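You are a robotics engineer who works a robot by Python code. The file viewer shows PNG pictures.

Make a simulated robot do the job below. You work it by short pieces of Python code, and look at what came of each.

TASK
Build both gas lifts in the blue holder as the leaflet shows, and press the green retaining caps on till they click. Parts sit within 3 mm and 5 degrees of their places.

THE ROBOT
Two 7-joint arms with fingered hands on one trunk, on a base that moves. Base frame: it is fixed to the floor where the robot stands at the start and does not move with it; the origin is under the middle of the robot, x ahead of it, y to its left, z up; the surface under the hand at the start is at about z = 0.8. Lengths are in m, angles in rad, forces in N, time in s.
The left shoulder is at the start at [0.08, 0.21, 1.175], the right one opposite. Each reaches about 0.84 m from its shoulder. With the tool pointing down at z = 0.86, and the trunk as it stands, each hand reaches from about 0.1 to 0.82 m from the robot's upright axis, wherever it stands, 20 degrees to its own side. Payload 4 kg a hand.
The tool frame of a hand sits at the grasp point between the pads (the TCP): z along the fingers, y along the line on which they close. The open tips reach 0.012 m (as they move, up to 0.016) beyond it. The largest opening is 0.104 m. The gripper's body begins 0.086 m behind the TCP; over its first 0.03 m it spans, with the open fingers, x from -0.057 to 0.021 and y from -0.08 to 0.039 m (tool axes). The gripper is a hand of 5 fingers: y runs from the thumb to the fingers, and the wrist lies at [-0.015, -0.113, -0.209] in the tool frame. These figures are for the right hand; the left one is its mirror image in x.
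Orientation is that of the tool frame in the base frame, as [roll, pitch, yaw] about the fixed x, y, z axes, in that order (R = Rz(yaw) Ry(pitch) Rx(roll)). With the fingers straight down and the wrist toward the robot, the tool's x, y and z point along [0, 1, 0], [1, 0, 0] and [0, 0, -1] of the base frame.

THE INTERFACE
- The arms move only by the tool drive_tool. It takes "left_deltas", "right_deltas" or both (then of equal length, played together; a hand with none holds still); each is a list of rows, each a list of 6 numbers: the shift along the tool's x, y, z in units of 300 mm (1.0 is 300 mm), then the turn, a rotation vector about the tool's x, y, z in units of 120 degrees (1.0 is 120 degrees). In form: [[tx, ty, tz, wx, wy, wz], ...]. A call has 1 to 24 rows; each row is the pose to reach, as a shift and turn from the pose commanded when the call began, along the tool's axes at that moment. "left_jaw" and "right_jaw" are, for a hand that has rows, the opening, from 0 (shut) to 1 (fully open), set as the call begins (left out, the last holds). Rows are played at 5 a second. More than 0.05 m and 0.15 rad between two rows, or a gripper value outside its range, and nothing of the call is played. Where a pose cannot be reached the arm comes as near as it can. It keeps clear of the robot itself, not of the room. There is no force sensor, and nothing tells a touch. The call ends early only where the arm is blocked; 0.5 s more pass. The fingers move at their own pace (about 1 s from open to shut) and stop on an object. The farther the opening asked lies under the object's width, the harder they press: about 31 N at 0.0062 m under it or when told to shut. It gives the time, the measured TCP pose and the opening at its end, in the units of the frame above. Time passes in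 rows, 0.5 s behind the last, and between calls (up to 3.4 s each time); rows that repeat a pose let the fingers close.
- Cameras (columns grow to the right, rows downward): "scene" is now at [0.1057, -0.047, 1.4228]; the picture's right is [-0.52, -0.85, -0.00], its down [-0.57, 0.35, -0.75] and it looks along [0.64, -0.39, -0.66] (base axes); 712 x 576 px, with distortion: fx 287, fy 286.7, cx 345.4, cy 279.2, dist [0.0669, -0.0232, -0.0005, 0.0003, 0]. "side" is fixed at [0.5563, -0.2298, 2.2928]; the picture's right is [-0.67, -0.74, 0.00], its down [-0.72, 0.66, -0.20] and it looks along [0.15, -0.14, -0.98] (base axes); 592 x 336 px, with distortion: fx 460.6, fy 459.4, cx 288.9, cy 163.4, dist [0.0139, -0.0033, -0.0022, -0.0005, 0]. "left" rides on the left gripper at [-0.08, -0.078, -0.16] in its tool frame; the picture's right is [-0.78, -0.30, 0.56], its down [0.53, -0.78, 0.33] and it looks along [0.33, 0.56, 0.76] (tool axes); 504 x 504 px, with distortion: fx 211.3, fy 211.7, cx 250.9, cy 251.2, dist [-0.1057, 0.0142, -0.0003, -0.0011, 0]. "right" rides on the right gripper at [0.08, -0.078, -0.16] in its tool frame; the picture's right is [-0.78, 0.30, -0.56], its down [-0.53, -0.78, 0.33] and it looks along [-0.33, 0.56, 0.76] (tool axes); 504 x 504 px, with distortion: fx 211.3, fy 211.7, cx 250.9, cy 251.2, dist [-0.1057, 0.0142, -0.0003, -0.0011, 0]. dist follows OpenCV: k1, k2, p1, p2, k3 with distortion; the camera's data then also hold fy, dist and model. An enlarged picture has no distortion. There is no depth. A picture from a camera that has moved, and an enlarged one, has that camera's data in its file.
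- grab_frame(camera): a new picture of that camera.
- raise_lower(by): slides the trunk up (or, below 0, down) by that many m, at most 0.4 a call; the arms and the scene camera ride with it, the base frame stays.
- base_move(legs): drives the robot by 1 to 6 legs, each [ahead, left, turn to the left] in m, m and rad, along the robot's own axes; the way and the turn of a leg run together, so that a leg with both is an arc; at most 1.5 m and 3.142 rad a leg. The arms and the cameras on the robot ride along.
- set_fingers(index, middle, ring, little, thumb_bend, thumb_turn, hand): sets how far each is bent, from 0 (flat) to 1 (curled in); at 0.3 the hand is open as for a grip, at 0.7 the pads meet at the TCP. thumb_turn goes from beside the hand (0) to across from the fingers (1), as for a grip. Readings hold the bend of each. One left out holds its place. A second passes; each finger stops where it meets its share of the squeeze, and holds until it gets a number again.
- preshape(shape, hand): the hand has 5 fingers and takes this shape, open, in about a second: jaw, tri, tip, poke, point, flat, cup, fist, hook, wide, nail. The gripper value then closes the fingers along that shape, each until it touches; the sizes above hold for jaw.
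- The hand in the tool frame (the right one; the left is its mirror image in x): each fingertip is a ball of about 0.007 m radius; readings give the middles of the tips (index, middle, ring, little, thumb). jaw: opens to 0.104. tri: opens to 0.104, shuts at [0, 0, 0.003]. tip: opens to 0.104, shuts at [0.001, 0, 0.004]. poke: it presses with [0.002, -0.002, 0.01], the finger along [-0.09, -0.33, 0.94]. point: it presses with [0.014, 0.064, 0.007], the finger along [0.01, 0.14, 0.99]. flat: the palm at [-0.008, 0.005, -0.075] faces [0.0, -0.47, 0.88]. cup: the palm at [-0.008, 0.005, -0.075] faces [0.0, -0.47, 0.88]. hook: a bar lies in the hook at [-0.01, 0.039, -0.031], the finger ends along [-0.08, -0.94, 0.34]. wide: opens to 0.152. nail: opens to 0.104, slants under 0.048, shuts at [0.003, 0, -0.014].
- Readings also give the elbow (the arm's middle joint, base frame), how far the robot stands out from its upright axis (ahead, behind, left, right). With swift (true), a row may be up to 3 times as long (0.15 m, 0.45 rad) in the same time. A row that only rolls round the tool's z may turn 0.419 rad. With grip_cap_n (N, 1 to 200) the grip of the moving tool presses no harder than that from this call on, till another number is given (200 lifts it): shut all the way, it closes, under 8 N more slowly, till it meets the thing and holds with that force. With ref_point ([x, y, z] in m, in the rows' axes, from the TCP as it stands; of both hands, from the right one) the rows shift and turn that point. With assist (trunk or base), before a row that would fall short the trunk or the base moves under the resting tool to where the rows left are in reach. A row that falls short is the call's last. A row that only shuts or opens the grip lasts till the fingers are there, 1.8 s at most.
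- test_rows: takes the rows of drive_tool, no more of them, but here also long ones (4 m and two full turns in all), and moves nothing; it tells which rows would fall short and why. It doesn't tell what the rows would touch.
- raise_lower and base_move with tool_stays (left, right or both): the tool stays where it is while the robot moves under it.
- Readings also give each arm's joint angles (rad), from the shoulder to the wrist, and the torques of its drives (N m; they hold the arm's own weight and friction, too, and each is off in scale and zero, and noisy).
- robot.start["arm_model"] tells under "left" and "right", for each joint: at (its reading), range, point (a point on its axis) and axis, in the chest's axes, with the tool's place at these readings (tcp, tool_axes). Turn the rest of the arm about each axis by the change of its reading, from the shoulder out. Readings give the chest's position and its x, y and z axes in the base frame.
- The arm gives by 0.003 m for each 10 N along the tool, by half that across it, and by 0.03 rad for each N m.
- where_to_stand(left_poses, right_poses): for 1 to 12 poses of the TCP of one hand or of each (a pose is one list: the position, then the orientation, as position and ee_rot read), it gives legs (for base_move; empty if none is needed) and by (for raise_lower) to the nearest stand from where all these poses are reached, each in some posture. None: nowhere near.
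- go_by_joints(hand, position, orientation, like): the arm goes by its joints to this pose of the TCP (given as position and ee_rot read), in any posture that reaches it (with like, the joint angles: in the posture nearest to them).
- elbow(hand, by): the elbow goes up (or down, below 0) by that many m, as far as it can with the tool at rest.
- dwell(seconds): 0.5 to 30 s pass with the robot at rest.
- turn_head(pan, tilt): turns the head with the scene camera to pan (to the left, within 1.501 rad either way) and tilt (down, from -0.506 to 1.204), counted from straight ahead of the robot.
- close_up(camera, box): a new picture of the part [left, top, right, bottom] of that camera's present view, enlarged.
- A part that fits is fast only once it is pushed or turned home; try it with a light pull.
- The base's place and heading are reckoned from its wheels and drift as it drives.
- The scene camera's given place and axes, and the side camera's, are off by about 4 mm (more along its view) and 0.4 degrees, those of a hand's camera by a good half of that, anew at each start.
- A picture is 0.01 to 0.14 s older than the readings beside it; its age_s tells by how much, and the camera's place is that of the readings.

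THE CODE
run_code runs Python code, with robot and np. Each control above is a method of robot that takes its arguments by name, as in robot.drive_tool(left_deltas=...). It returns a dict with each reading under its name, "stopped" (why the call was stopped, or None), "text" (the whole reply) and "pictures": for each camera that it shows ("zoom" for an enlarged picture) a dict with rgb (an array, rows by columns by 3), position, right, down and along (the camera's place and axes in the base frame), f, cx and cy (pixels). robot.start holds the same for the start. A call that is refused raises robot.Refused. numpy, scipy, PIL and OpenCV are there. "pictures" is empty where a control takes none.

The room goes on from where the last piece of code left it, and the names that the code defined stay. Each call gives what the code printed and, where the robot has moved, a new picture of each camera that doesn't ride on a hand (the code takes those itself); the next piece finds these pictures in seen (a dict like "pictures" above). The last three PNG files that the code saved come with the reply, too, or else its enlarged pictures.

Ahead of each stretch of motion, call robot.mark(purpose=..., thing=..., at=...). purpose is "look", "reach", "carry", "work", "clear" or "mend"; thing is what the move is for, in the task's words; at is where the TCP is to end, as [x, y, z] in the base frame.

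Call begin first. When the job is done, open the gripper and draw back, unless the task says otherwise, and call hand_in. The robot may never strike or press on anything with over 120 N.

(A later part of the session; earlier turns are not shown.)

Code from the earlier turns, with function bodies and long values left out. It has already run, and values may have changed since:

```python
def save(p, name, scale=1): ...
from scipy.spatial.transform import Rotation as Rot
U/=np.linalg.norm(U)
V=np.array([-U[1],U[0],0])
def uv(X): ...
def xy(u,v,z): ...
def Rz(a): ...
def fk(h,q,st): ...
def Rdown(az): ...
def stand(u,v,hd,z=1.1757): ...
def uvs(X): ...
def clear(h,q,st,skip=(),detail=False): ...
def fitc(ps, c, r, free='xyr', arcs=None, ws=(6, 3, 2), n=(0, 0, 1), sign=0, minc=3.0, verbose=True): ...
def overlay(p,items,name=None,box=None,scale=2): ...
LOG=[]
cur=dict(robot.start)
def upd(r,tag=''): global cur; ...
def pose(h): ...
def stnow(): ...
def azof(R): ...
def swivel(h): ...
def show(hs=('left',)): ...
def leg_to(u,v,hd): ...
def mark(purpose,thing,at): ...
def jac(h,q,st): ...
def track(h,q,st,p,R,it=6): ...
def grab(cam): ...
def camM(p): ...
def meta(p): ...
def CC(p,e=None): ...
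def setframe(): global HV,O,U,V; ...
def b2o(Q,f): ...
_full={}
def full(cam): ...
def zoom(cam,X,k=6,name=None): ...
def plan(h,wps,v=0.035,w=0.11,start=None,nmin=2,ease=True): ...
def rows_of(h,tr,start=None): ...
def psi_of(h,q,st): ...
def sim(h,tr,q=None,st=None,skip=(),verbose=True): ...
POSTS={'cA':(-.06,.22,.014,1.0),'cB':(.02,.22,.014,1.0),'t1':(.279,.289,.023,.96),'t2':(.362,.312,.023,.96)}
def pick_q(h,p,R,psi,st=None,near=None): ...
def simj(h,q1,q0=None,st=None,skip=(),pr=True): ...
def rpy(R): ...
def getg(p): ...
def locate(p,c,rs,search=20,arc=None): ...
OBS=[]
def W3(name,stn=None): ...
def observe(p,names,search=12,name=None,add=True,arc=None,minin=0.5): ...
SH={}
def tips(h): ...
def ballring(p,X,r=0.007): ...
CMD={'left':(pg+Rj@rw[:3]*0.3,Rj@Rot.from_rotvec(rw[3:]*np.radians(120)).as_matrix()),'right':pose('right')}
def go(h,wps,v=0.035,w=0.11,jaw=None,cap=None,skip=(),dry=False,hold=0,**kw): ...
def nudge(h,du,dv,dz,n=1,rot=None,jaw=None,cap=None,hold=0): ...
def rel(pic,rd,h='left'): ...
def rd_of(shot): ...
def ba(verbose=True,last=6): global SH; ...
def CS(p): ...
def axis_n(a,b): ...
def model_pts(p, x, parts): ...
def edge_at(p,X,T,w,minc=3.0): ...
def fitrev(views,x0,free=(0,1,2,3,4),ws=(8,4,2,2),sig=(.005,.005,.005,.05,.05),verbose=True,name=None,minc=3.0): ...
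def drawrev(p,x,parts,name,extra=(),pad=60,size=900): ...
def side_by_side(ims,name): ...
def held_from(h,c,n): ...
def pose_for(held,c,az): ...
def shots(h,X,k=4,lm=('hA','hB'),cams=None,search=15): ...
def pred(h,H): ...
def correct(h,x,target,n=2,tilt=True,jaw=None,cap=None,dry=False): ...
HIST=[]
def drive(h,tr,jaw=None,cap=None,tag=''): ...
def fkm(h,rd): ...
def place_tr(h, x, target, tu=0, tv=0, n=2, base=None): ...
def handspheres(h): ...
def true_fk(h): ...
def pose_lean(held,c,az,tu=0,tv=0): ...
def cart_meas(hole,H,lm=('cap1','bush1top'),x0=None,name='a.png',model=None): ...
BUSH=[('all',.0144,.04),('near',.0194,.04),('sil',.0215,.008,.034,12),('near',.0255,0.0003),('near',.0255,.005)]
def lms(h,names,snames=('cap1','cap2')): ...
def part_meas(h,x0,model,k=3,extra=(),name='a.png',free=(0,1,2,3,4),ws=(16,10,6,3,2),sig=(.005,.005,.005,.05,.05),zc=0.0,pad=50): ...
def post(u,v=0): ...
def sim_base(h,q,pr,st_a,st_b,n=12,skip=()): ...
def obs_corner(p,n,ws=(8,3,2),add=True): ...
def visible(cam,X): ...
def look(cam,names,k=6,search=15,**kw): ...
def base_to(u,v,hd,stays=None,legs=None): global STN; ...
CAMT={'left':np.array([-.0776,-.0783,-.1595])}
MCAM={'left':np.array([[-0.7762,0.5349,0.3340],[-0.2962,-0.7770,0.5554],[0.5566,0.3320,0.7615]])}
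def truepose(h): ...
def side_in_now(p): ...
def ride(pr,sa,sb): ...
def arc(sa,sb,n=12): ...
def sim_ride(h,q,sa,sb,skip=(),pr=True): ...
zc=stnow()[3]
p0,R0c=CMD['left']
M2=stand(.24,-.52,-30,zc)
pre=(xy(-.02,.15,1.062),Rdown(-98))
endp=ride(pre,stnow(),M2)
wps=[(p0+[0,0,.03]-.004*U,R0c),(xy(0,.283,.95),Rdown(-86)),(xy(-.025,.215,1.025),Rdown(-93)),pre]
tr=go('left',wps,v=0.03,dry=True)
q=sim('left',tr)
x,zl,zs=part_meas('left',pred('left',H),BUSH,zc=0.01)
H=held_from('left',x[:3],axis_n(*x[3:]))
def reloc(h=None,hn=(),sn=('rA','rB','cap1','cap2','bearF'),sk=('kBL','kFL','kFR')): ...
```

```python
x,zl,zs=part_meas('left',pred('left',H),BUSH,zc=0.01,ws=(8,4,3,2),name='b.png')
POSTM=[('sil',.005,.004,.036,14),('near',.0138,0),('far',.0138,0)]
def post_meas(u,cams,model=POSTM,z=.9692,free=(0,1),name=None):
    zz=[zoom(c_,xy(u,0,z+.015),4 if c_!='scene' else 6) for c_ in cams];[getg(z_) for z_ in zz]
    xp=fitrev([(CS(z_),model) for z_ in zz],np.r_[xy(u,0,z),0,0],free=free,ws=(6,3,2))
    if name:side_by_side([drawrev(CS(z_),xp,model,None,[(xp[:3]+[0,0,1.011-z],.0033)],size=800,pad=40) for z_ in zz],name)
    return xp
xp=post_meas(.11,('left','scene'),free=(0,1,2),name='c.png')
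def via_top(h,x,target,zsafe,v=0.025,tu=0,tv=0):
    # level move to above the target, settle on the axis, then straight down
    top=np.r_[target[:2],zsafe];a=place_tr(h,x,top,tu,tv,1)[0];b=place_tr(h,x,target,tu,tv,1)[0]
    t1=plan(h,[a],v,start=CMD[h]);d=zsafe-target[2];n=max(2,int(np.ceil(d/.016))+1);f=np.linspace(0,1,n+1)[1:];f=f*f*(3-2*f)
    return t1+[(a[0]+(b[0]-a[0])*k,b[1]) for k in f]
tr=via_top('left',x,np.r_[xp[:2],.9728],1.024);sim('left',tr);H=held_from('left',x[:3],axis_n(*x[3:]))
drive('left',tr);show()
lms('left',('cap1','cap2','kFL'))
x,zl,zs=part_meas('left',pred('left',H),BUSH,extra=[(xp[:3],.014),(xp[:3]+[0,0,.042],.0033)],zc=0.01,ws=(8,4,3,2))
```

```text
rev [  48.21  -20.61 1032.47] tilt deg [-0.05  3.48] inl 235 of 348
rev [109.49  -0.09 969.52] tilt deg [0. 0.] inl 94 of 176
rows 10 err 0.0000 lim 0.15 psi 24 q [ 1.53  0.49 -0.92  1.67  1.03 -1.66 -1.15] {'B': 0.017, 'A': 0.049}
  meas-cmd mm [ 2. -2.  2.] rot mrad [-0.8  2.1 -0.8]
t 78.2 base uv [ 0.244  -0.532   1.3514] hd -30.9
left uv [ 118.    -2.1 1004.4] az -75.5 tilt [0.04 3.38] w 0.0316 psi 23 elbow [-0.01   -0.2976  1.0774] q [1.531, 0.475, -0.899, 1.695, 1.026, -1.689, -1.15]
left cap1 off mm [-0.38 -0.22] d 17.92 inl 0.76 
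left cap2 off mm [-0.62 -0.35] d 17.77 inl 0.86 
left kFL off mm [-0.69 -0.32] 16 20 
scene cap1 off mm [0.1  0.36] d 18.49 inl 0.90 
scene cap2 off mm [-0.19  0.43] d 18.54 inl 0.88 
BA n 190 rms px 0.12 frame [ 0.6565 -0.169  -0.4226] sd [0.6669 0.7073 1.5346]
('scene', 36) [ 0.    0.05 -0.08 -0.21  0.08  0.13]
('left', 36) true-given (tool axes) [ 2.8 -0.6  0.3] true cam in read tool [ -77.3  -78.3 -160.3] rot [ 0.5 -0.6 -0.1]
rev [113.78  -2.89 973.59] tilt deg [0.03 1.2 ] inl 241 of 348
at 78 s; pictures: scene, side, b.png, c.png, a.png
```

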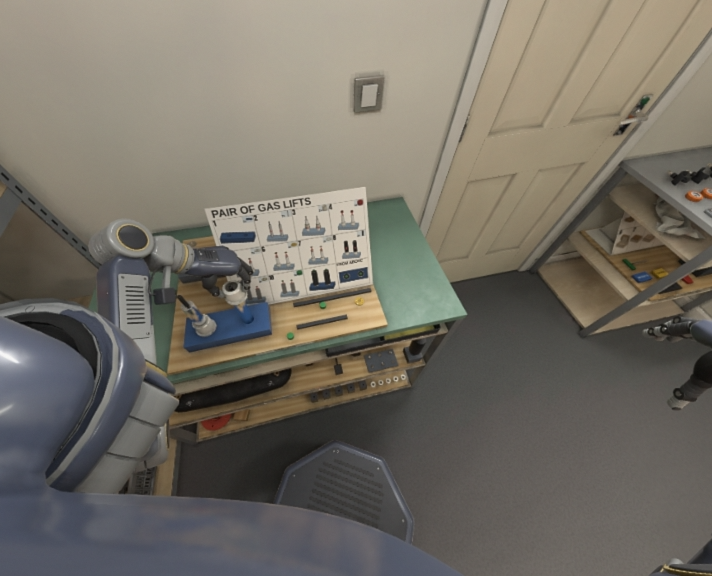

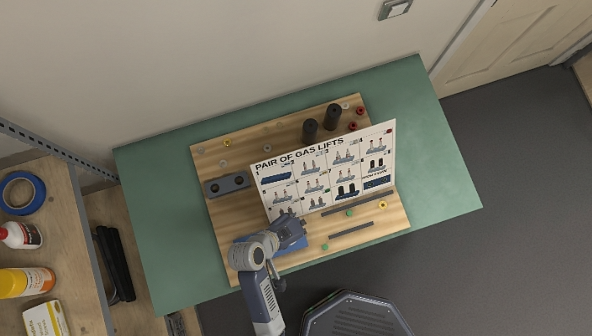

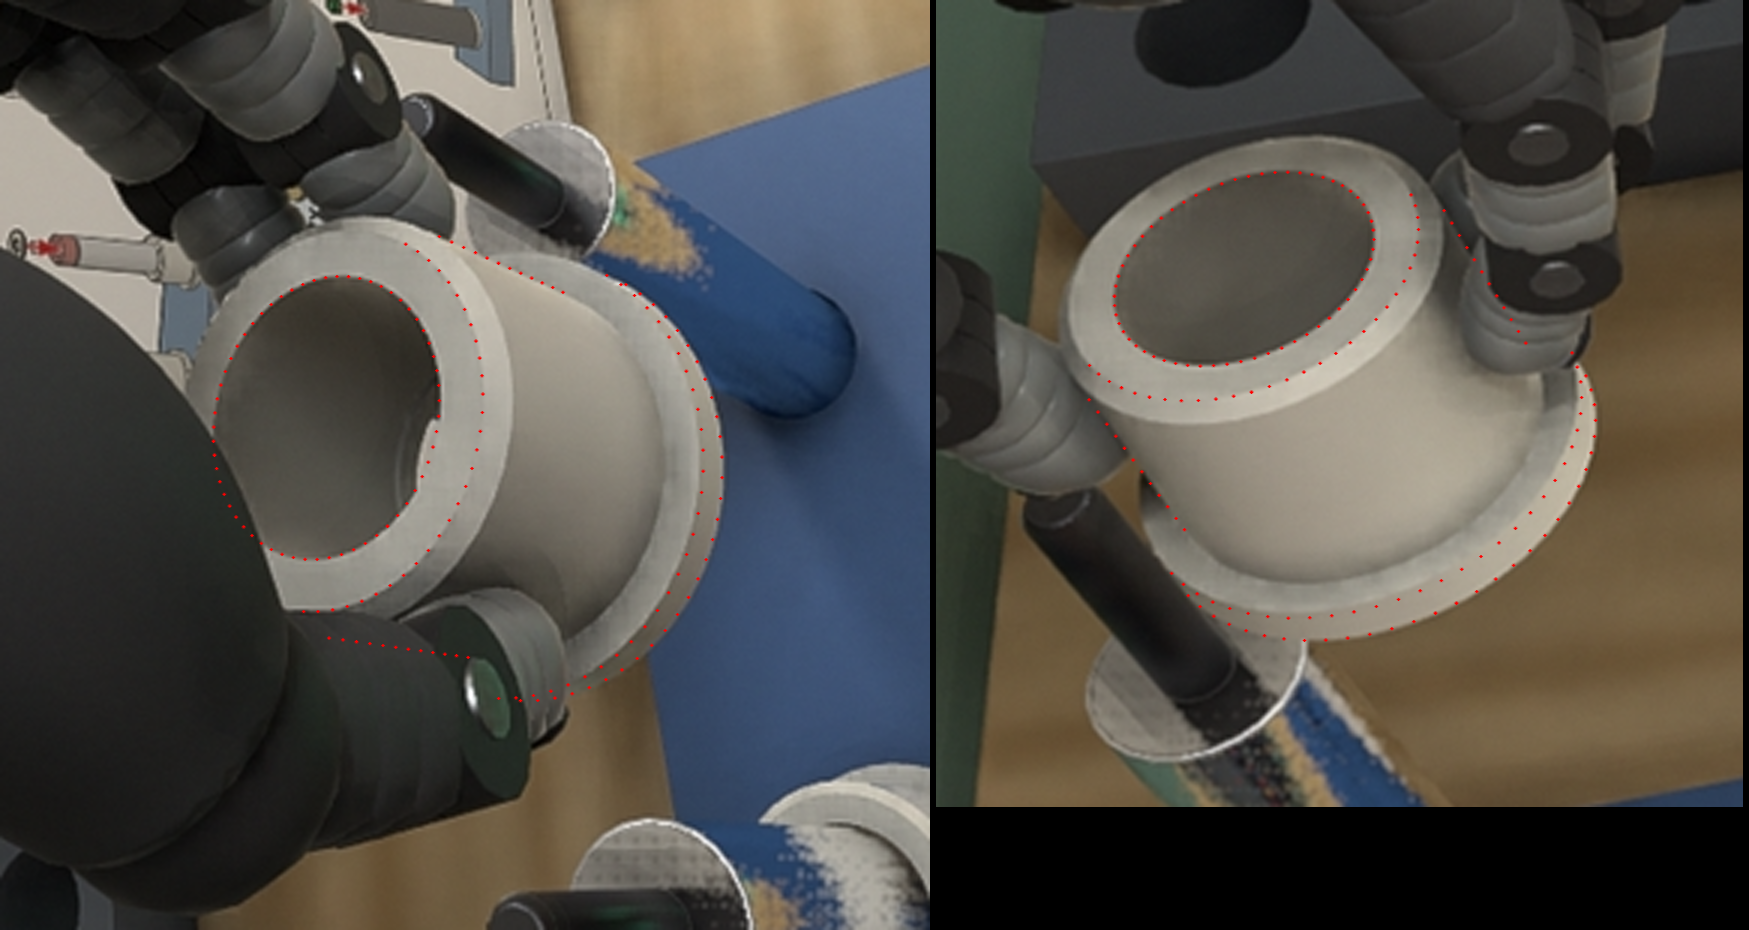

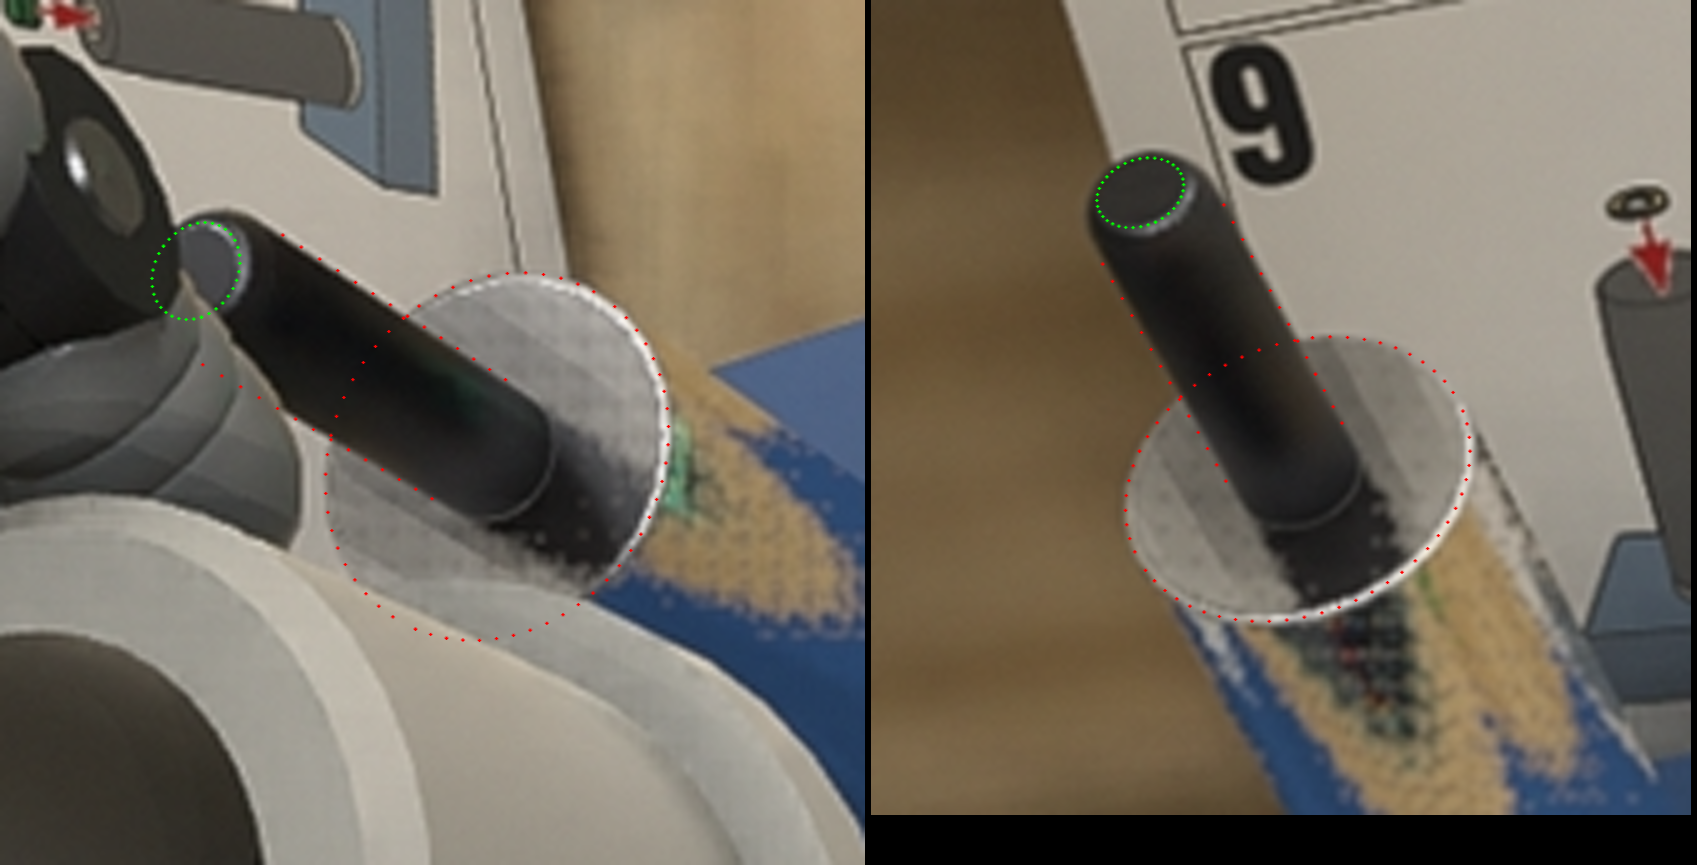

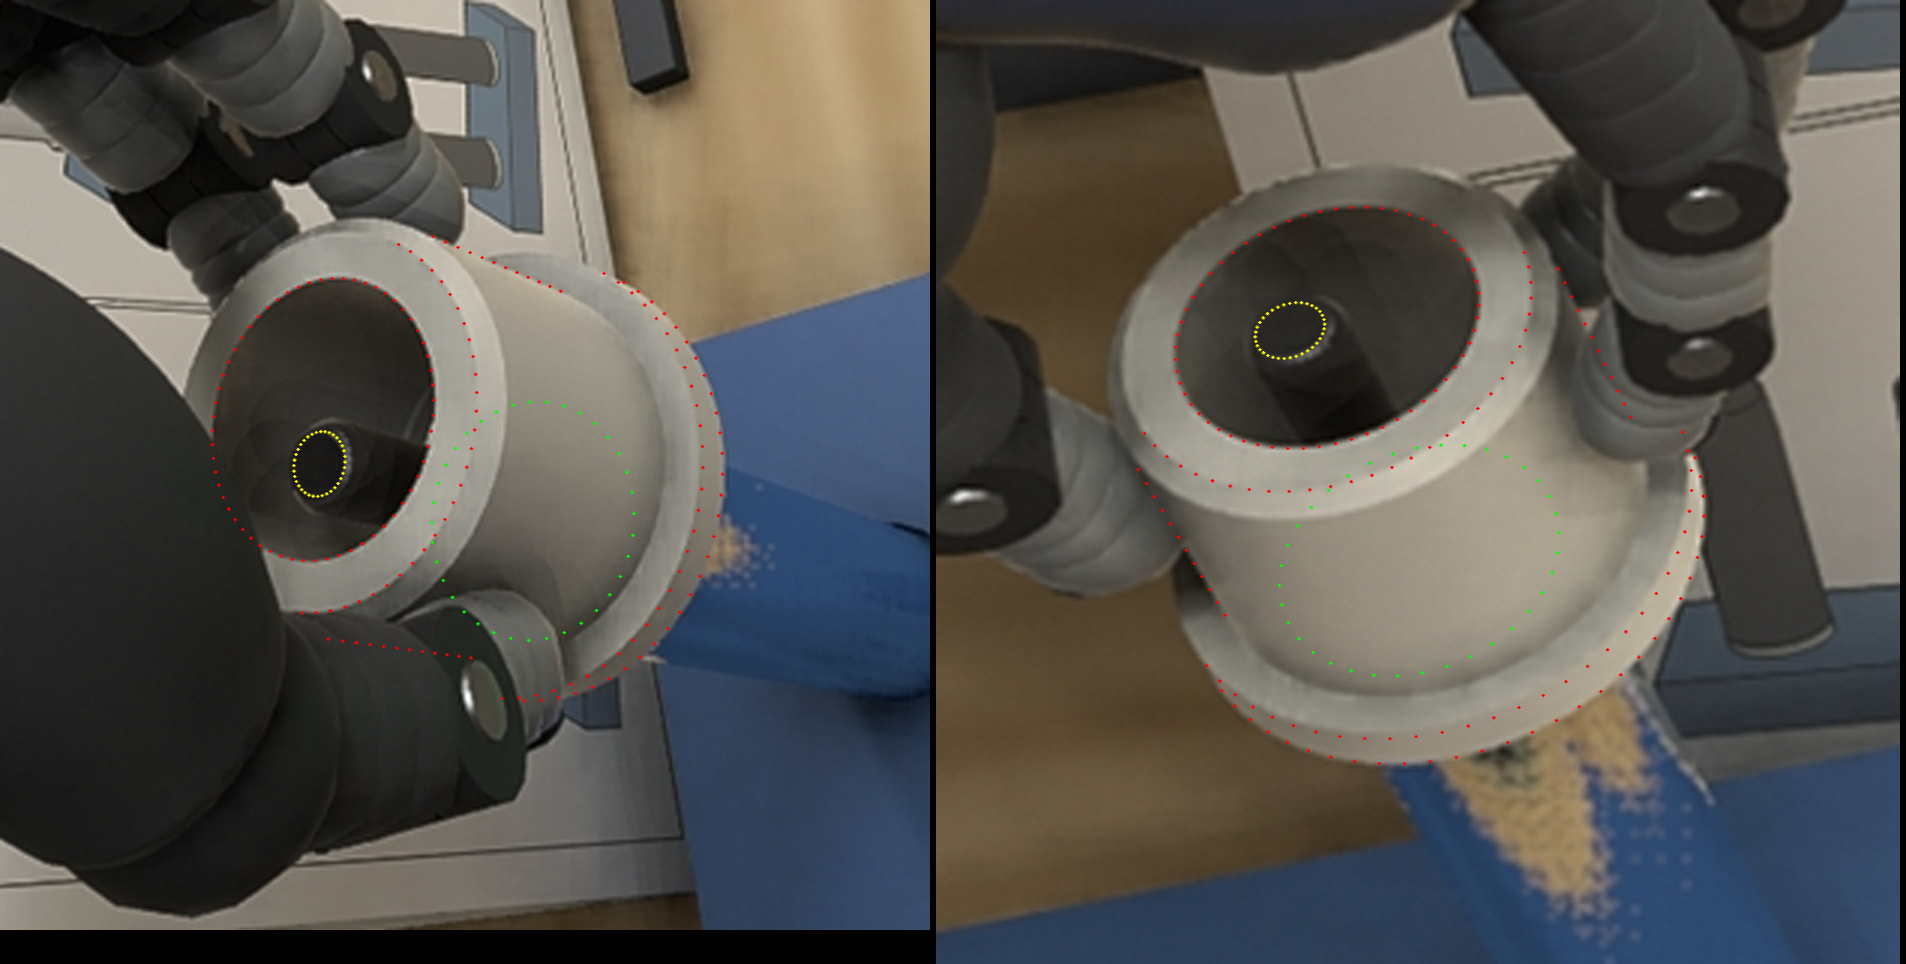

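```python
_full.clear()
x2,zl,zs=part_meas('left',x,BUSH,zc=0.01,ws=(8,4,3,2),name='/tmp/x.png');print(zl['position'],[o['p']['position'] for o in OBS if o['p']['shot']==('left',len(LOG))][0])
# arm error against the way each joint last moved
def analyse(h='left'):
    for e in HIST:
        if e['h']!=h:continue
        rd=LOG[e['i']-1][1];q=e['q0'].copy();qs=[q]
        off=e['c0'][0]-fk(h,q,e['st'])[0]
        for p,R in e['tr']:q,_=track(h,q,e['st'],p-off,R);qs.append(q)
        p=np.array(rd[h+'_position']);R=Rot.from_euler('xyz',rd[h+'_ee_rot']).as_matrix();pc,Rc=e['tr'][-1]
        dq=(np.array(rd[h+'_joint angles'])-qs[-1])*1000
        print(e['i'],'err',np.round((uv(p)-uv(pc))*1000,1),'last dq',np.round((qs[-1]-qs[max(0,len(qs)-3)])*1000),'meas-pred',np.round(dq),'tau',rd[h+'_joint torques'][:4])
analyse()
```

```text
rev [113.78  -2.9  973.62] tilt deg [0.04 1.2 ] inl 242 of 348
[ 0.5318 -0.1818  1.159 ] [ 0.5318 -0.1818  1.159 ]
11 err [-0.2  0.1  0.2] last dq [ 2. -5. -5.  8. -8. -2.  7.] meas-pred [ 5. -6. -0.  4. -1.  1. -3.] tau [-0.71, 9.8, 4.84, 4.95]
12 err [ 0.7 -0.1  4. ] last dq [ 1. -6. -3. -7. -3.  8. -8.] meas-pred [ 1.  1.  3.  5.  3. -1.  0.] tau [-0.5, 8.33, 3.22, 3.47]
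13 err [ 0.8 -0.6  0.8] last dq [-46.  51.  35. -93.  75. -19. -11.] meas-pred [-1. -8.  1. -0. -5.  3. -5.] tau [0.16, 10.61, 4.78, 5.25]
14 err [0.8 0.8 0.6] last dq [ 23. -29. -17.  41. -36.  17.  -2.] meas-pred [-4.  5.  5. -8.  3. -3. -8.] tau [-0.3, 10.83, 4.85, 4.78]
15 err [1.2 1.  0.2] last dq [  7. -19. -10. -12. -11.  21. -21.] meas-pred [  9.   6. -14.   2.  11.   4.   1.] tau [-0.3, 8.71, 4.31, 5.6]
16 err [ 0.2  0.1 -0.7] last dq [  2. -11.  -5. -18.  -7.  18. -15.] meas-pred [-6.  4.  5. -8.  9. -1. -8.] tau [-0.74, 8.95, 4.29, 5.51]
17 err [ 0.3 -0.1 -0.3] last dq [ 1. -3. -2.  5. -9.  2.  7.] meas-pred [-1.  3.  2. -5.  9. -2. -5.] tau [-0.38, 8.0, 3.78, 4.59]
18 err [-0.5 -0.6 -1.2] last dq [ -7. -44.  17. -66.  42.  97. -71.] meas-pred [ 2. -4. -7.  0.  6.  9. -6.] tau [-0.44, 14.86, 3.62, 4.51]
19 err [-0.  -0.6 -1.5] last dq [-2.  2. -0. -2. -3. -3.  8.] meas-pred [ 2. -2.  0.  2.  3.  3. -8.] tau [-0.2, 15.66, 3.9, 5.15]
20 err [-1.2  0.3 -0.9] last dq [ 43. -66. -28.  25. -17.   9. -39.] meas-pred [ -1.  -5.  16.  -2.   1. -11. -11.] tau [0.05, 9.95, 4.41, 4.89]
21 err [-0.  -1.6 -1.1] last dq [ 29. -31. -15.  43. -29.  15. -10.] meas-pred [-0. -1.  5. -2.  4. -3. -8.] tau [-0.07, 10.6, 4.68, 5.12]
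22 err [-0.7  0.3 -0.8] last dq [  5. -17.  -9. -24. -11.  22. -28.] meas-pred [-3. -3. 11. -4.  0. -3. -9.] tau [-0.03, 8.02, 4.13, 5.19]
23 err [-0.   0.2 -0.6] last dq [-85. 138.  74. -53.  69. -28.  84.] meas-pred [ 1. -1. -7.  1.  2.  7. -6.] tau [-0.09, 9.41, 3.95, 3.83]
24 err [-0.  -1.2  2.2] last dq [ -68.   10.   33. -159.   46.   55. -115.] meas-pred [  5.  -6.  30.  15. -32. -17.   1.] tau [-0.56, 14.79, 2.76, 3.92]
25 err [-0.1 -1.   2.4] last dq [ 3. -3. -2.  9. -4.  3. 10.] meas-pred [ -3.   3.   0.  -8.   2.  -3. -10.] tau [-0.5, 14.75, 2.72, 3.87]
26 err [ 0.6  1.2 -0.4] last dq [ 59. -77. -34. 127. -35. -25.  41.] meas-pred [ 18.  28. -48. -15.  30.  38.   4.] tau [-0.25, 9.48, 4.34, 3.63]
27 err [0.8 2.2 0.4] last dq [ 15. -39. -24. -19. -32.  32. -40.] meas-pred [-4. -7.  9. -1. -1. -4. -8.] tau [-0.03, 8.65, 3.89, 4.09]
28 err [ 0.7 -0.1  0.9] last dq [  3.  -8.  -5.  -7.  -6.   8. -10.] meas-pred [ 2. -2.  1.  4.  2. -3. -6.] tau [-0.38, 8.57, 3.92, 4.16]
29 err [1.4 1.  0.5] last dq [  7. -30. -15. -42. -18.  39. -47.] meas-pred [  8.   9. -10.  -4.  15.   3.  -6.] tau [0.18, 7.85, 3.44, 4.68]
30 err [ 0.7  0.3 -1.4] last dq [-105.   94.   28. -287.   33.   33. -151.] meas-pred [ -1. -11.  27.  12. -23.  -4.  -3.] tau [-0.06, 16.31, 2.96, 3.94]
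32 err [-2.  -2.8 -0.2] last dq [ -53.    5.   23. -134.   42.   65.  -97.] meas-pred [  6. -10.  12.  12. -12.  -4.  -4.] tau [-0.43, 13.37, 2.68, 4.19]
33 err [ 0.8 -1.8  0.4] last dq [-0.  0.  0. -0.  0.  0. -0.] meas-pred [-3. -3.  3. -2.  1.  4. -3.] tau [-0.1, 13.47, 2.54, 4.52]
34 err [-2.4 -1.9  0. ] last dq [ 27. -34.  -8. 113.  17. -60.  45.] meas-pred [ 3.  7. -0. -6.  9.  3.  2.] tau [-0.75, 9.16, 3.27, 2.68]
36 err [ 2. -2.  2.] last dq [ 16. -37. -18. -26. -30.  28. -48.] meas-pred [ -9. -17.  23.   6.  -9. -12.  -4.] tau [-0.41, 7.42, 2.94, 4.15]
at 78 s; pictures: x.png
```

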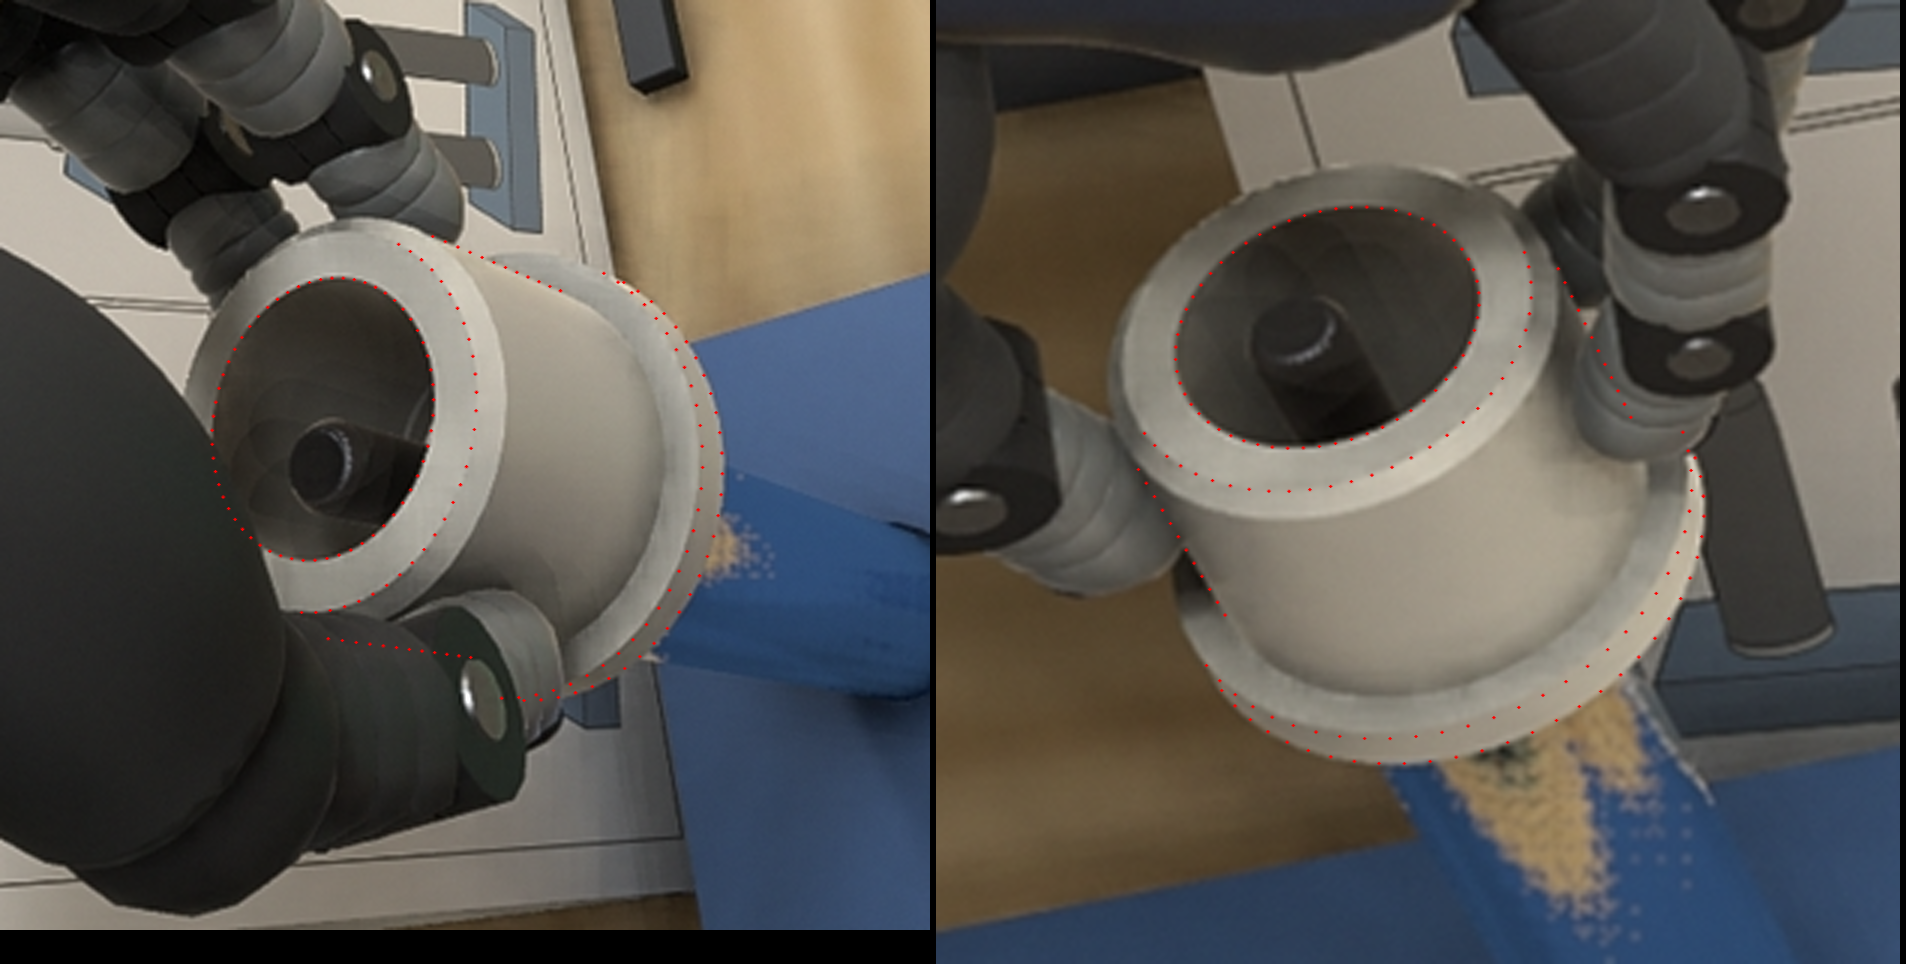

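```python
H=held_from('left',x[:3],axis_n(*x[3:]))
tgt=xy(.1099,-.0003,.9722)
drive('left',place_tr('left',x,tgt+.0003*U-.0003*V,0,0,2));show()
lms('left',('cap1','cap2','kFL'))
x,zl,zs=part_meas('left',pred('left',H),BUSH,extra=[(xp[:3],.014),(xp[:3]+[0,0,.042],.0033)],zc=0.01,ws=(8,4,3,2))
```

```text
meas-cmd mm [ 1.3 -1.2  1.6] rot mrad [2.3 3.7 1. ]
t 79.1 base uv [ 0.2439 -0.5321  1.3514] hd -30.9
left uv [ 113.8    0.3 1002.6] az -75.4 tilt [-0.05  4.42] w 0.0318 psi 22 elbow [-0.0076 -0.3002  1.078 ] q [1.545, 0.466, -0.897, 1.696, 1.018, -1.681, -1.178]
left cap1 off mm [0.35 0.58] d 17.96 inl 0.72 
left cap2 off mm [0.45 0.64] d 17.83 inl 0.88 
left kFL off mm [-0.25  0.45] 18 20 
scene cap1 off mm [0.14 0.28] d 18.49 inl 0.93 
scene cap2 off mm [-0.04  0.31] d 18.56 inl 0.82 
BA n 195 rms px 0.12 frame [ 0.6566 -0.1691 -0.4226] sd [0.621  0.6549 1.4895]
('left', 37) true-given (tool axes) [ 2.4 -1.   0.7] true cam in read tool [ -77.3  -79.  -160.1] rot [0.2 0.1 0.1]
('scene', 37) [-0.    0.03 -0.06 -0.14  0.03  0.08]
rev [108.94   0.92 971.54] tilt deg [ 0.07 -0.76] inl 235 of 348
at 79 s; pictures: scene, side, a.png
```

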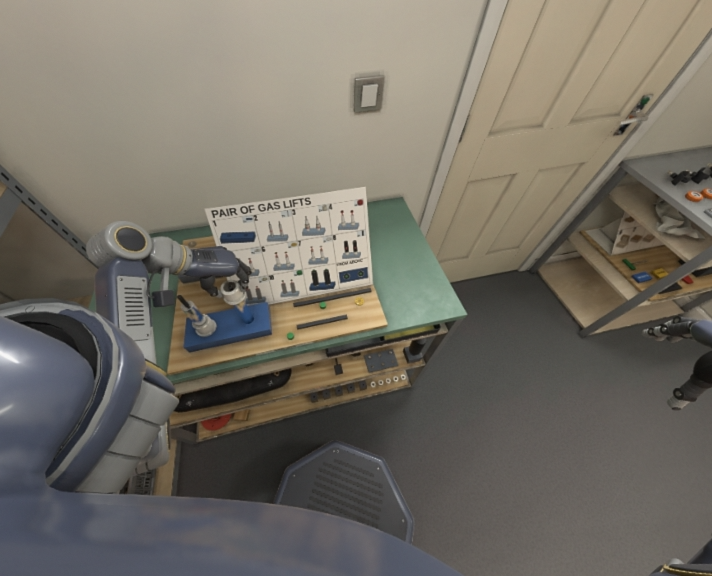

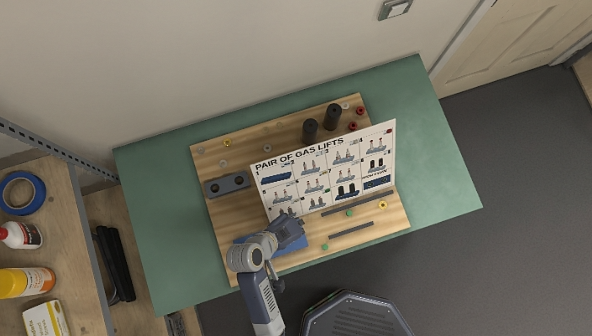

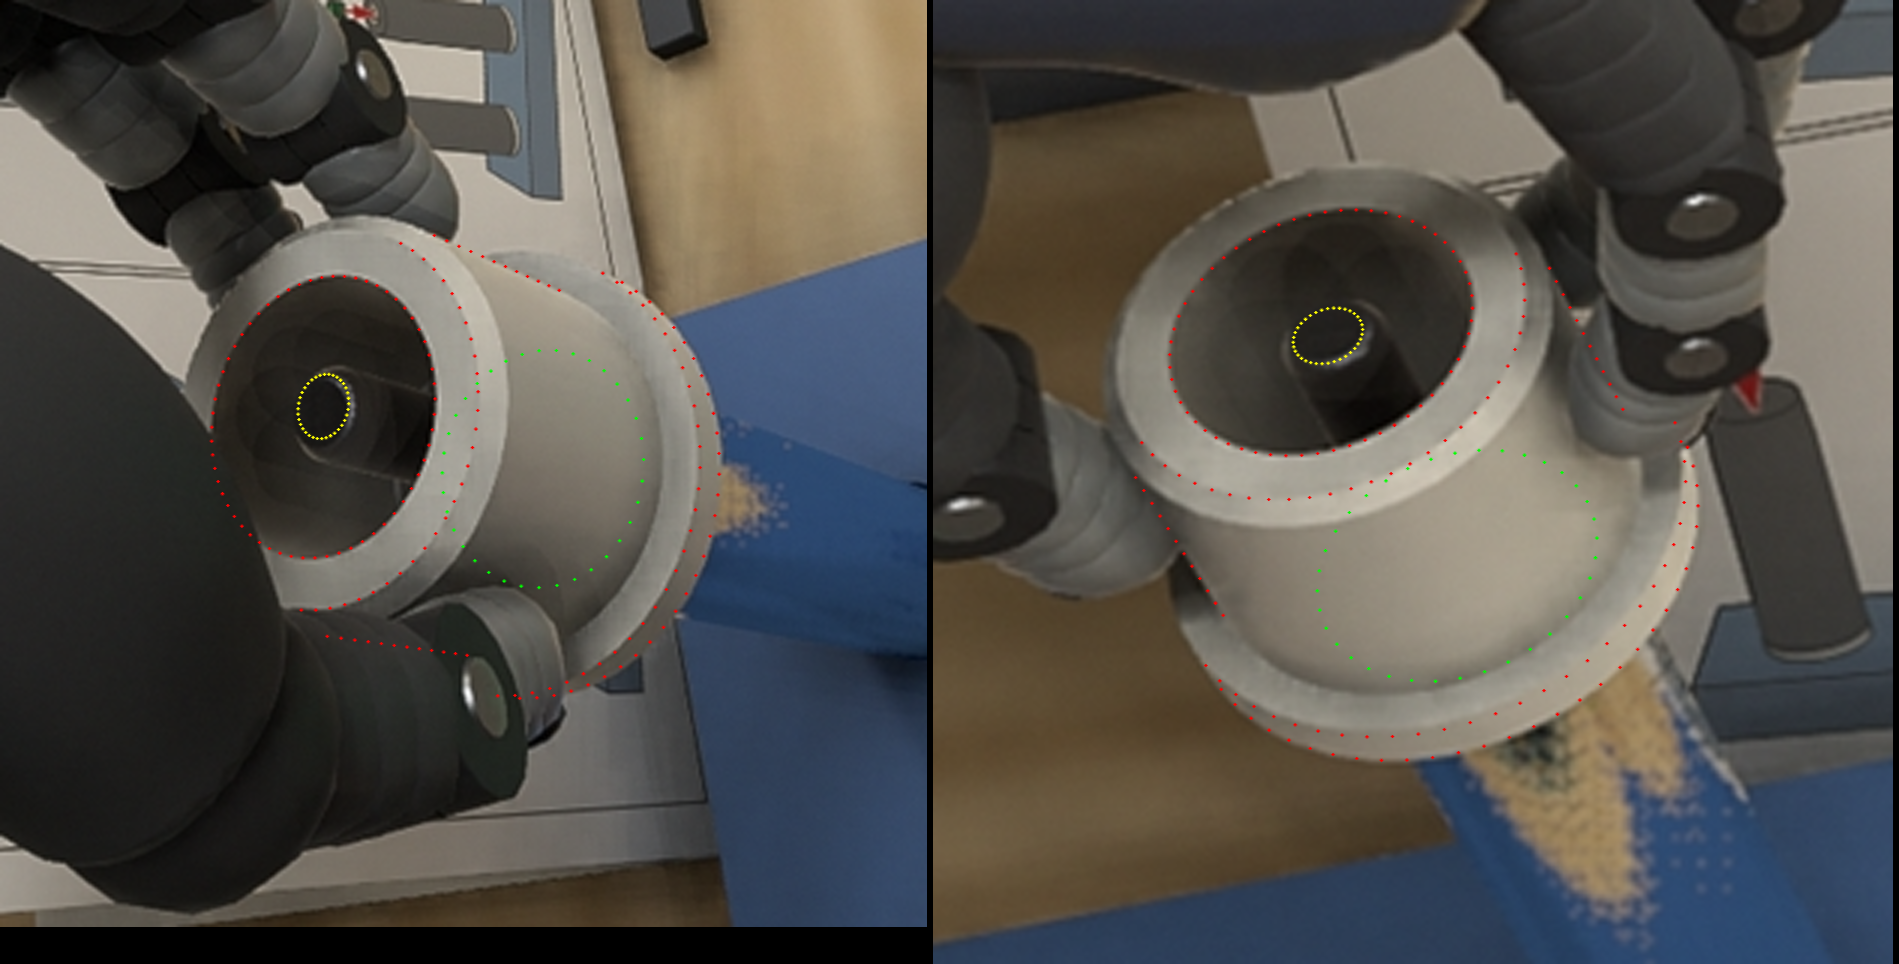

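```python
def true_at(h,i):
    s=(h,i);ps=[o['p'] for o in OBS if o['p']['shot']==s]
    if len(ps)<2:return None
    p=ps[0];R=camM(CC(p,SH[s]))@np.linalg.inv(MCAM[h]);u_,_,v_=np.linalg.svd(R);R=u_@v_
    return CS(p)['position']-R@CAMT[h],R
def dataset(h='left'):
    D=[];sg=np.zeros(7)
    for e in HIST:
        if e['h']!=h:continue
        q=e['q0'].copy();p0,R0_,*_=fk(h,q,e['st']);off=e['c0'][0]-p0;Ro=R0_@e['c0'][1].T;qs=[q]
        for p,R in e['tr']:q,_=track(h,q,e['st'],p-off,Ro@R);qs.append(q)
        qs=np.array(qs)
        for d in np.diff(qs,axis=0):sg=np.clip(sg+d/0.002,-1,1)
        t=true_at(h,e['i'])
        if t is None or e['i']==12:continue
        pc,Rc=e['tr'][-1];J=jac(h,q,e['st'])[2]
        D.append(dict(i=e['i'],e=np.r_[t[0]-pc,Rot.from_matrix(t[1]@Rc.T).as_rotvec()],J=J,s=sg.copy(),dq=qs[-1]-qs[-2],dq2=qs[-1]-qs[max(0,len(qs)-4)],seg=int(e['i']>31)))
    return D
D=dataset();Wt=np.r_[1,1,1,.3,.3,.3]*1000
for key in('s','dq','dq2'):
    A=np.concatenate([np.c_[d['J']*d[key],np.eye(6)*(d['seg']==0),np.eye(6)*(d['seg']==1)]*Wt[:,None] for d in D]);b=np.concatenate([d['e']*Wt for d in D])
    c_=np.linalg.lstsq(A,b,rcond=None)[0];c0_=np.linalg.lstsq(A[:,7:],b,rcond=None)[0]
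    print(key,np.round(c_[:7]*1000,2),'rms',np.sqrt(((b-A@c_).reshape(-1,6)**2).mean(0)),'null',np.sqrt(((b-A[:,7:]@c0_).reshape(-1,6)**2).mean(0)))
for d in D:print(d['i'],np.round(d['e']*1000,1),np.round(d['s'],1))
```

```text
s [-0.42  0.29 -1.41 -0.3  -0.4  -0.77  0.01] rms [0.7364 1.0047 0.8229 0.6662 0.5641 0.3516] null [0.7726 1.0479 0.8607 0.6278 0.5979 0.4481]
dq [ -9.31  -4.21 -83.89  -1.23  -5.73 -44.68  53.59] rms [0.6873 1.0203 0.8324 0.6169 0.5846 0.3904] null [0.7726 1.0479 0.8607 0.6278 0.5979 0.4481]
dq2 [-11.56  -6.84 -23.65  -7.01 -17.78 -17.14   6.82] rms [0.6834 0.9921 0.8616 0.6079 0.5752 0.3286] null [0.7726 1.0479 0.8607 0.6278 0.5979 0.4481]
11 [-0.4  0.5  0.4 -1.7  0.1  2.2] [ 1.  -1.  -1.   1.  -1.  -0.1  1. ]
13 [-1.  -0.7  0.4  2.2  1.5  0.8] [-1.  1.  1. -1.  1. -1. -1.]
14 [ 0.4 -0.5  0.6  4.4 -0.9 -0.1] [ 1. -1. -1.  1. -1.  1. -1.]
15 [-0.4 -0.4  0.7  2.   5.4 -0.7] [ 1. -1. -1. -1. -1.  1. -1.]
18 [-0.6 -0.2 -1.1  1.7 -0.1 -2.1] [ 1. -1.  1. -1.  1.  1. -1.]
20 [ 1.1  0.8  0.  -3.5  2.7  0.5] [ 1.  -1.  -1.  -1.  -0.5  1.  -1. ]
21 [-0.1  0.4  0.2 -1.6  4.2 -0.4] [ 1. -1. -1.  1. -1.  1. -1.]
24 [-0.2  0.8  2.2  2.5  1.3 -4.7] [-1.  1.  1. -1.  1.  1. -1.]
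26 [ 2.  -1.6 -0.1  0.1  3.4 -1.2] [ 1. -1. -1.  1. -1. -1.  1.]
27 [ 1.1 -2.  -0.3 -0.2  1.8 -1.2] [ 1. -1. -1. -1. -1.  1. -1.]
28 [ 0.3 -1.4 -0.2  0.3  0.6 -1.2] [ 1. -1. -1. -1. -1.  1. -1.]
30 [ 0.6 -1.1 -1.1 -3.3 -0.2 -1. ] [-1.  1.  1. -1.  1.  1. -1.]
32 [-1.9  2.5  0.5  0.3 -0.8 -0.8] [-1.  1.  1. -1.  1.  1. -1.]
36 [-2.6 -0.9  2.7 -0.5  4.9  0.7] [ 1. -1. -1. -1. -1.  1. -1.]
37 [-1.4 -0.2  2.2  1.1  3.9  1. ] [ 1.  -1.  -0.6  0.1 -1.   1.  -1. ]
at 79 s; pictures: none, as the robot has not moved
```

```python
H=held_from('left',x[:3],axis_n(*x[3:]))
p,R=CMD['left'];d=.0005*U-.0007*V
drive('left',[(p+d-[0,0,k/1000],R) for k in(1,3.5,6,8)]);show()
lms('left',('cap1','cap2'))
x,zl,zs=part_meas('left',pred('left',H),BUSH,extra=[(xp[:3],.014),(xp[:3]+[0,0,.042],.0033)],zc=0.01,ws=(8,4,3,2))
```

```text
meas-cmd mm [ 0.6 -1.7  3.5] rot mrad [ 2.1  2.7 -1. ]
t 80.0 base uv [ 0.2438 -0.5323  1.3518] hd -30.9
left uv [113.5  -1.1 996.5] az -75.6 tilt [-0.06  4.48] w 0.0318 psi 23 elbow [-0.0089 -0.3059  1.0763] q [1.566, 0.461, -0.929, 1.684, 1.016, -1.658, -1.192]
left cap1 off mm [ 0.15 -0.82] d 17.87 inl 0.76 
left cap2 off mm [ 0.21 -0.98] d 17.78 inl 0.87 
scene cap1 off mm [0.02 0.05] d 18.47 inl 0.89 
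scene cap2 off mm [-0.14  0.04] d 18.53 inl 0.84 
BA n 199 rms px 0.12 frame [ 0.6566 -0.1691 -0.4225] sd [0.5934 0.6267 1.4595]
('scene', 38) [ 0.01  0.01 -0.05 -0.05  0.09  0.06]
('left', 38) true-given (tool axes) [ 3.2 -0.8  0.2] true cam in read tool [ -76.9  -77.8 -159.3] rot [-0.5 -0.4 -0.3]
rev [109.29   0.42 964.63] tilt deg [ 0.17 -0.75] inl 234 of 348
at 80 s; pictures: scene, side, a.png
```

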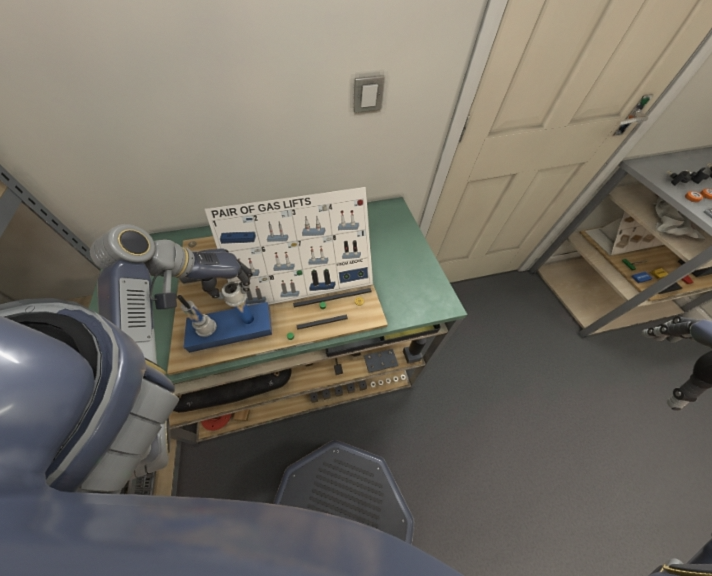

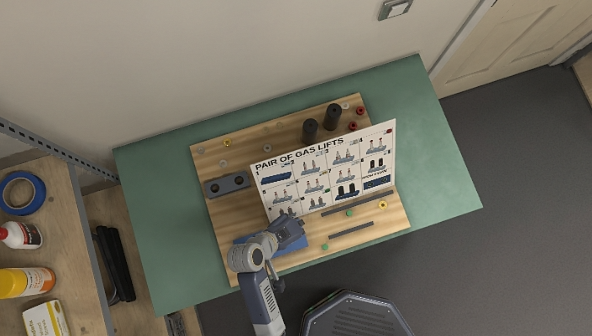

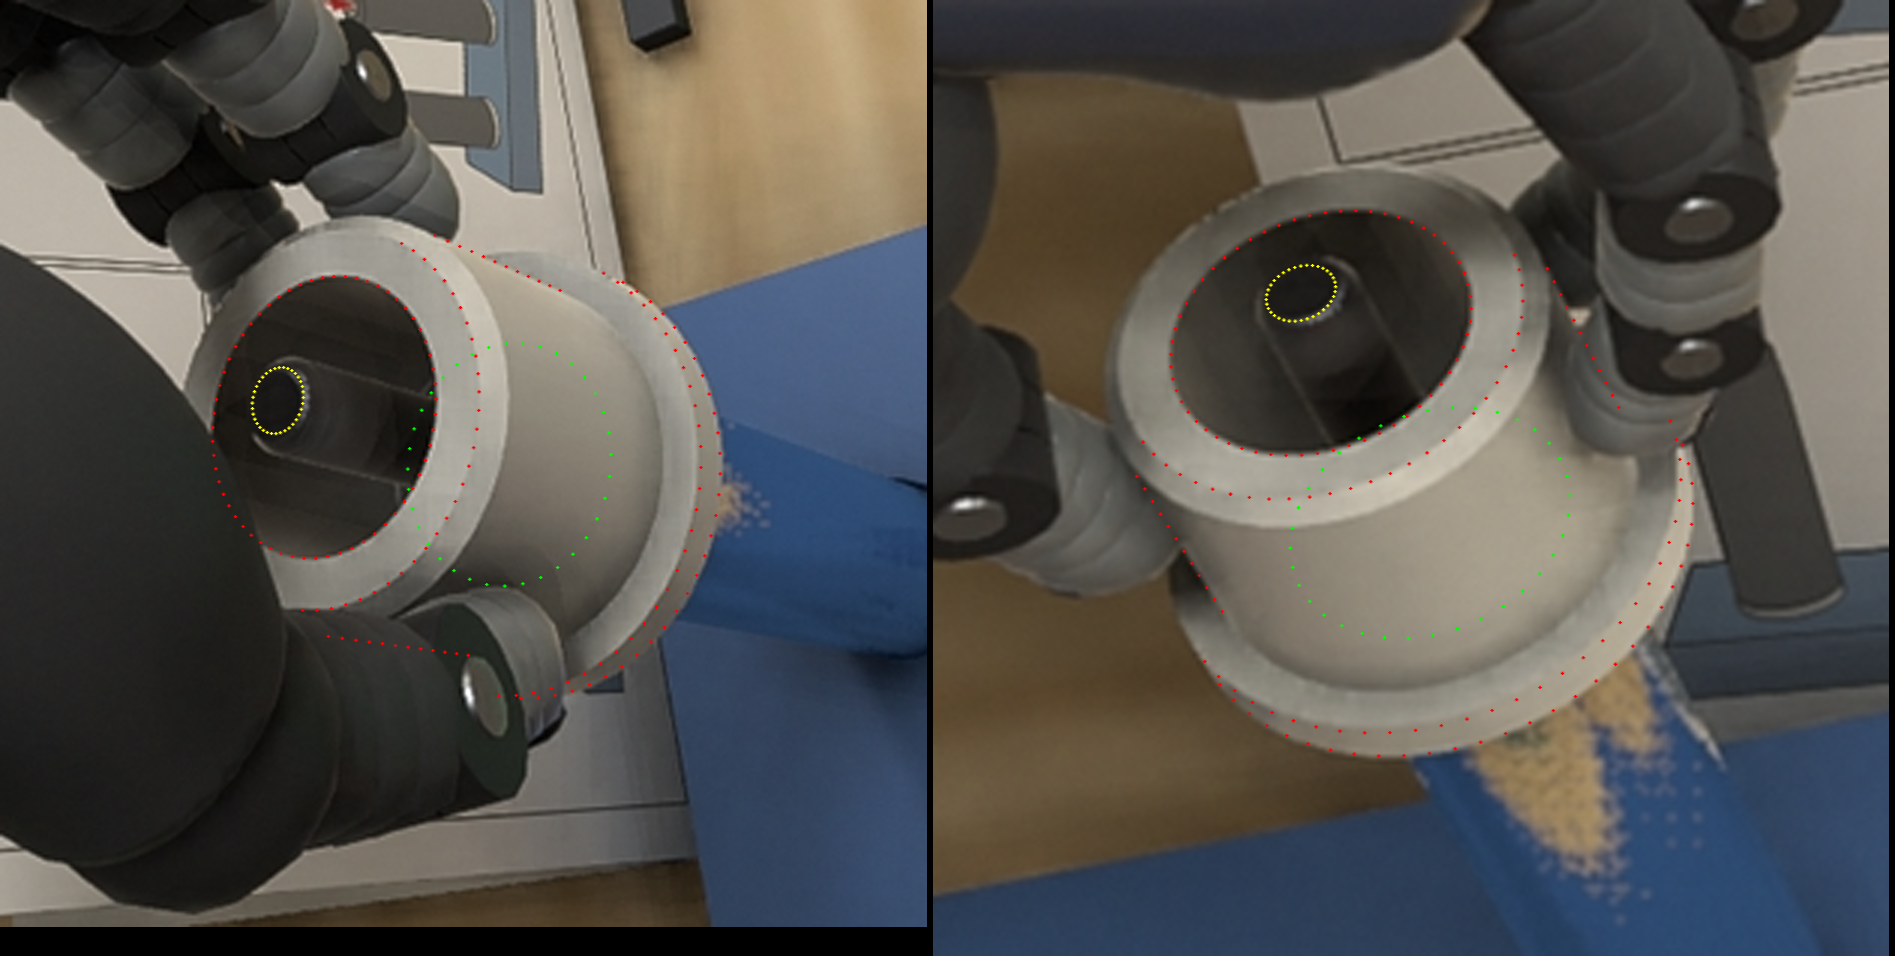

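```python
p,R=CMD['left'];d=.0003*U+.0003*V
drive('left',[(p+d-[0,0,k/1000],R) for k in(6,18,32,44,51)]);show()
zk=zoom('scene',pose('left')[0]+[0,0,.04]);zk2=zoom('left',pose('left')[0]+[0,0,.04],2.5);zk3=zoom('side',pose('left')[0]+[0,0,.04]);pk=pose('left');print(cur['left_fingertips'])
save(zk,'b.png',2);save(zk2,'c.png',2)
mark('clear','second guide bushing',xy(.10,-.04,1.05))
p0,R0c=CMD['left']
tr=[(p0+[0,0,.0005],R0c),(p0+[0,0,.003],R0c)]+plan('left',[(p0+[0,0,.05],R0c),(xy(.11,-.008,1.035),Rdown(-75)),(xy(.10,-.04,1.05),Rdown(-75))],0.03,start=(p0+[0,0,.003],R0c))
sim('left',tr);drive('left',tr,jaw=0.66);show()
z=zoom('scene',xy(0.05,0,.92),5);q=CS(z)
overlay(q,[model_pts(q,np.r_[xy(.11,0,.8492),0,0],BUSH[1:])[0]]+post(0)+post(.11),'a.png',box=(130,60,580,500),scale=2)
```

```text
meas-cmd mm [ 1.7 -0.9  1.1] rot mrad [ 2.1  2.7 -1. ]
t 81.5 base uv [ 0.2438 -0.5322  1.3517] hd -30.9
left uv [115.    0.1 943.1] az -75.6 tilt [-0.06  4.48] w 0.0318 psi 20 elbow [ 0.0114 -0.3202  1.0668] q [1.588, 0.372, -0.951, 1.58, 0.944, -1.569, -1.33]
[[-0.0084, 0.0186, 0.0033], [0.01, 0.0195, 0.0044], [0.0253, -0.0038, -0.0651], [0.0373, -0.006, -0.0699], [-0.0004, -0.031, 0.0028]]
rows 8 err 0.0000 lim 0.14 psi 23 q [ 1.59  0.52 -0.87  1.82  1.11 -1.86 -1.03] {'B': -0.007, 'A': 0.031}
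  meas-cmd mm [1.7 0.2 0.7] rot mrad [1.1 2.9 0.7]
t 84.4 base uv [ 0.2439 -0.5323  1.3512] hd -30.9
left uv [ 101.7  -39.8 1050.7] az -75.0 tilt [ 0.01 -0.17] w 0.0694 psi 23 elbow [-0.0224 -0.3003  1.0854] q [1.595, 0.525, -0.867, 1.831, 1.124, -1.869, -1.016]
at 84 s; pictures: scene, side, b.png, c.png, a.png
```

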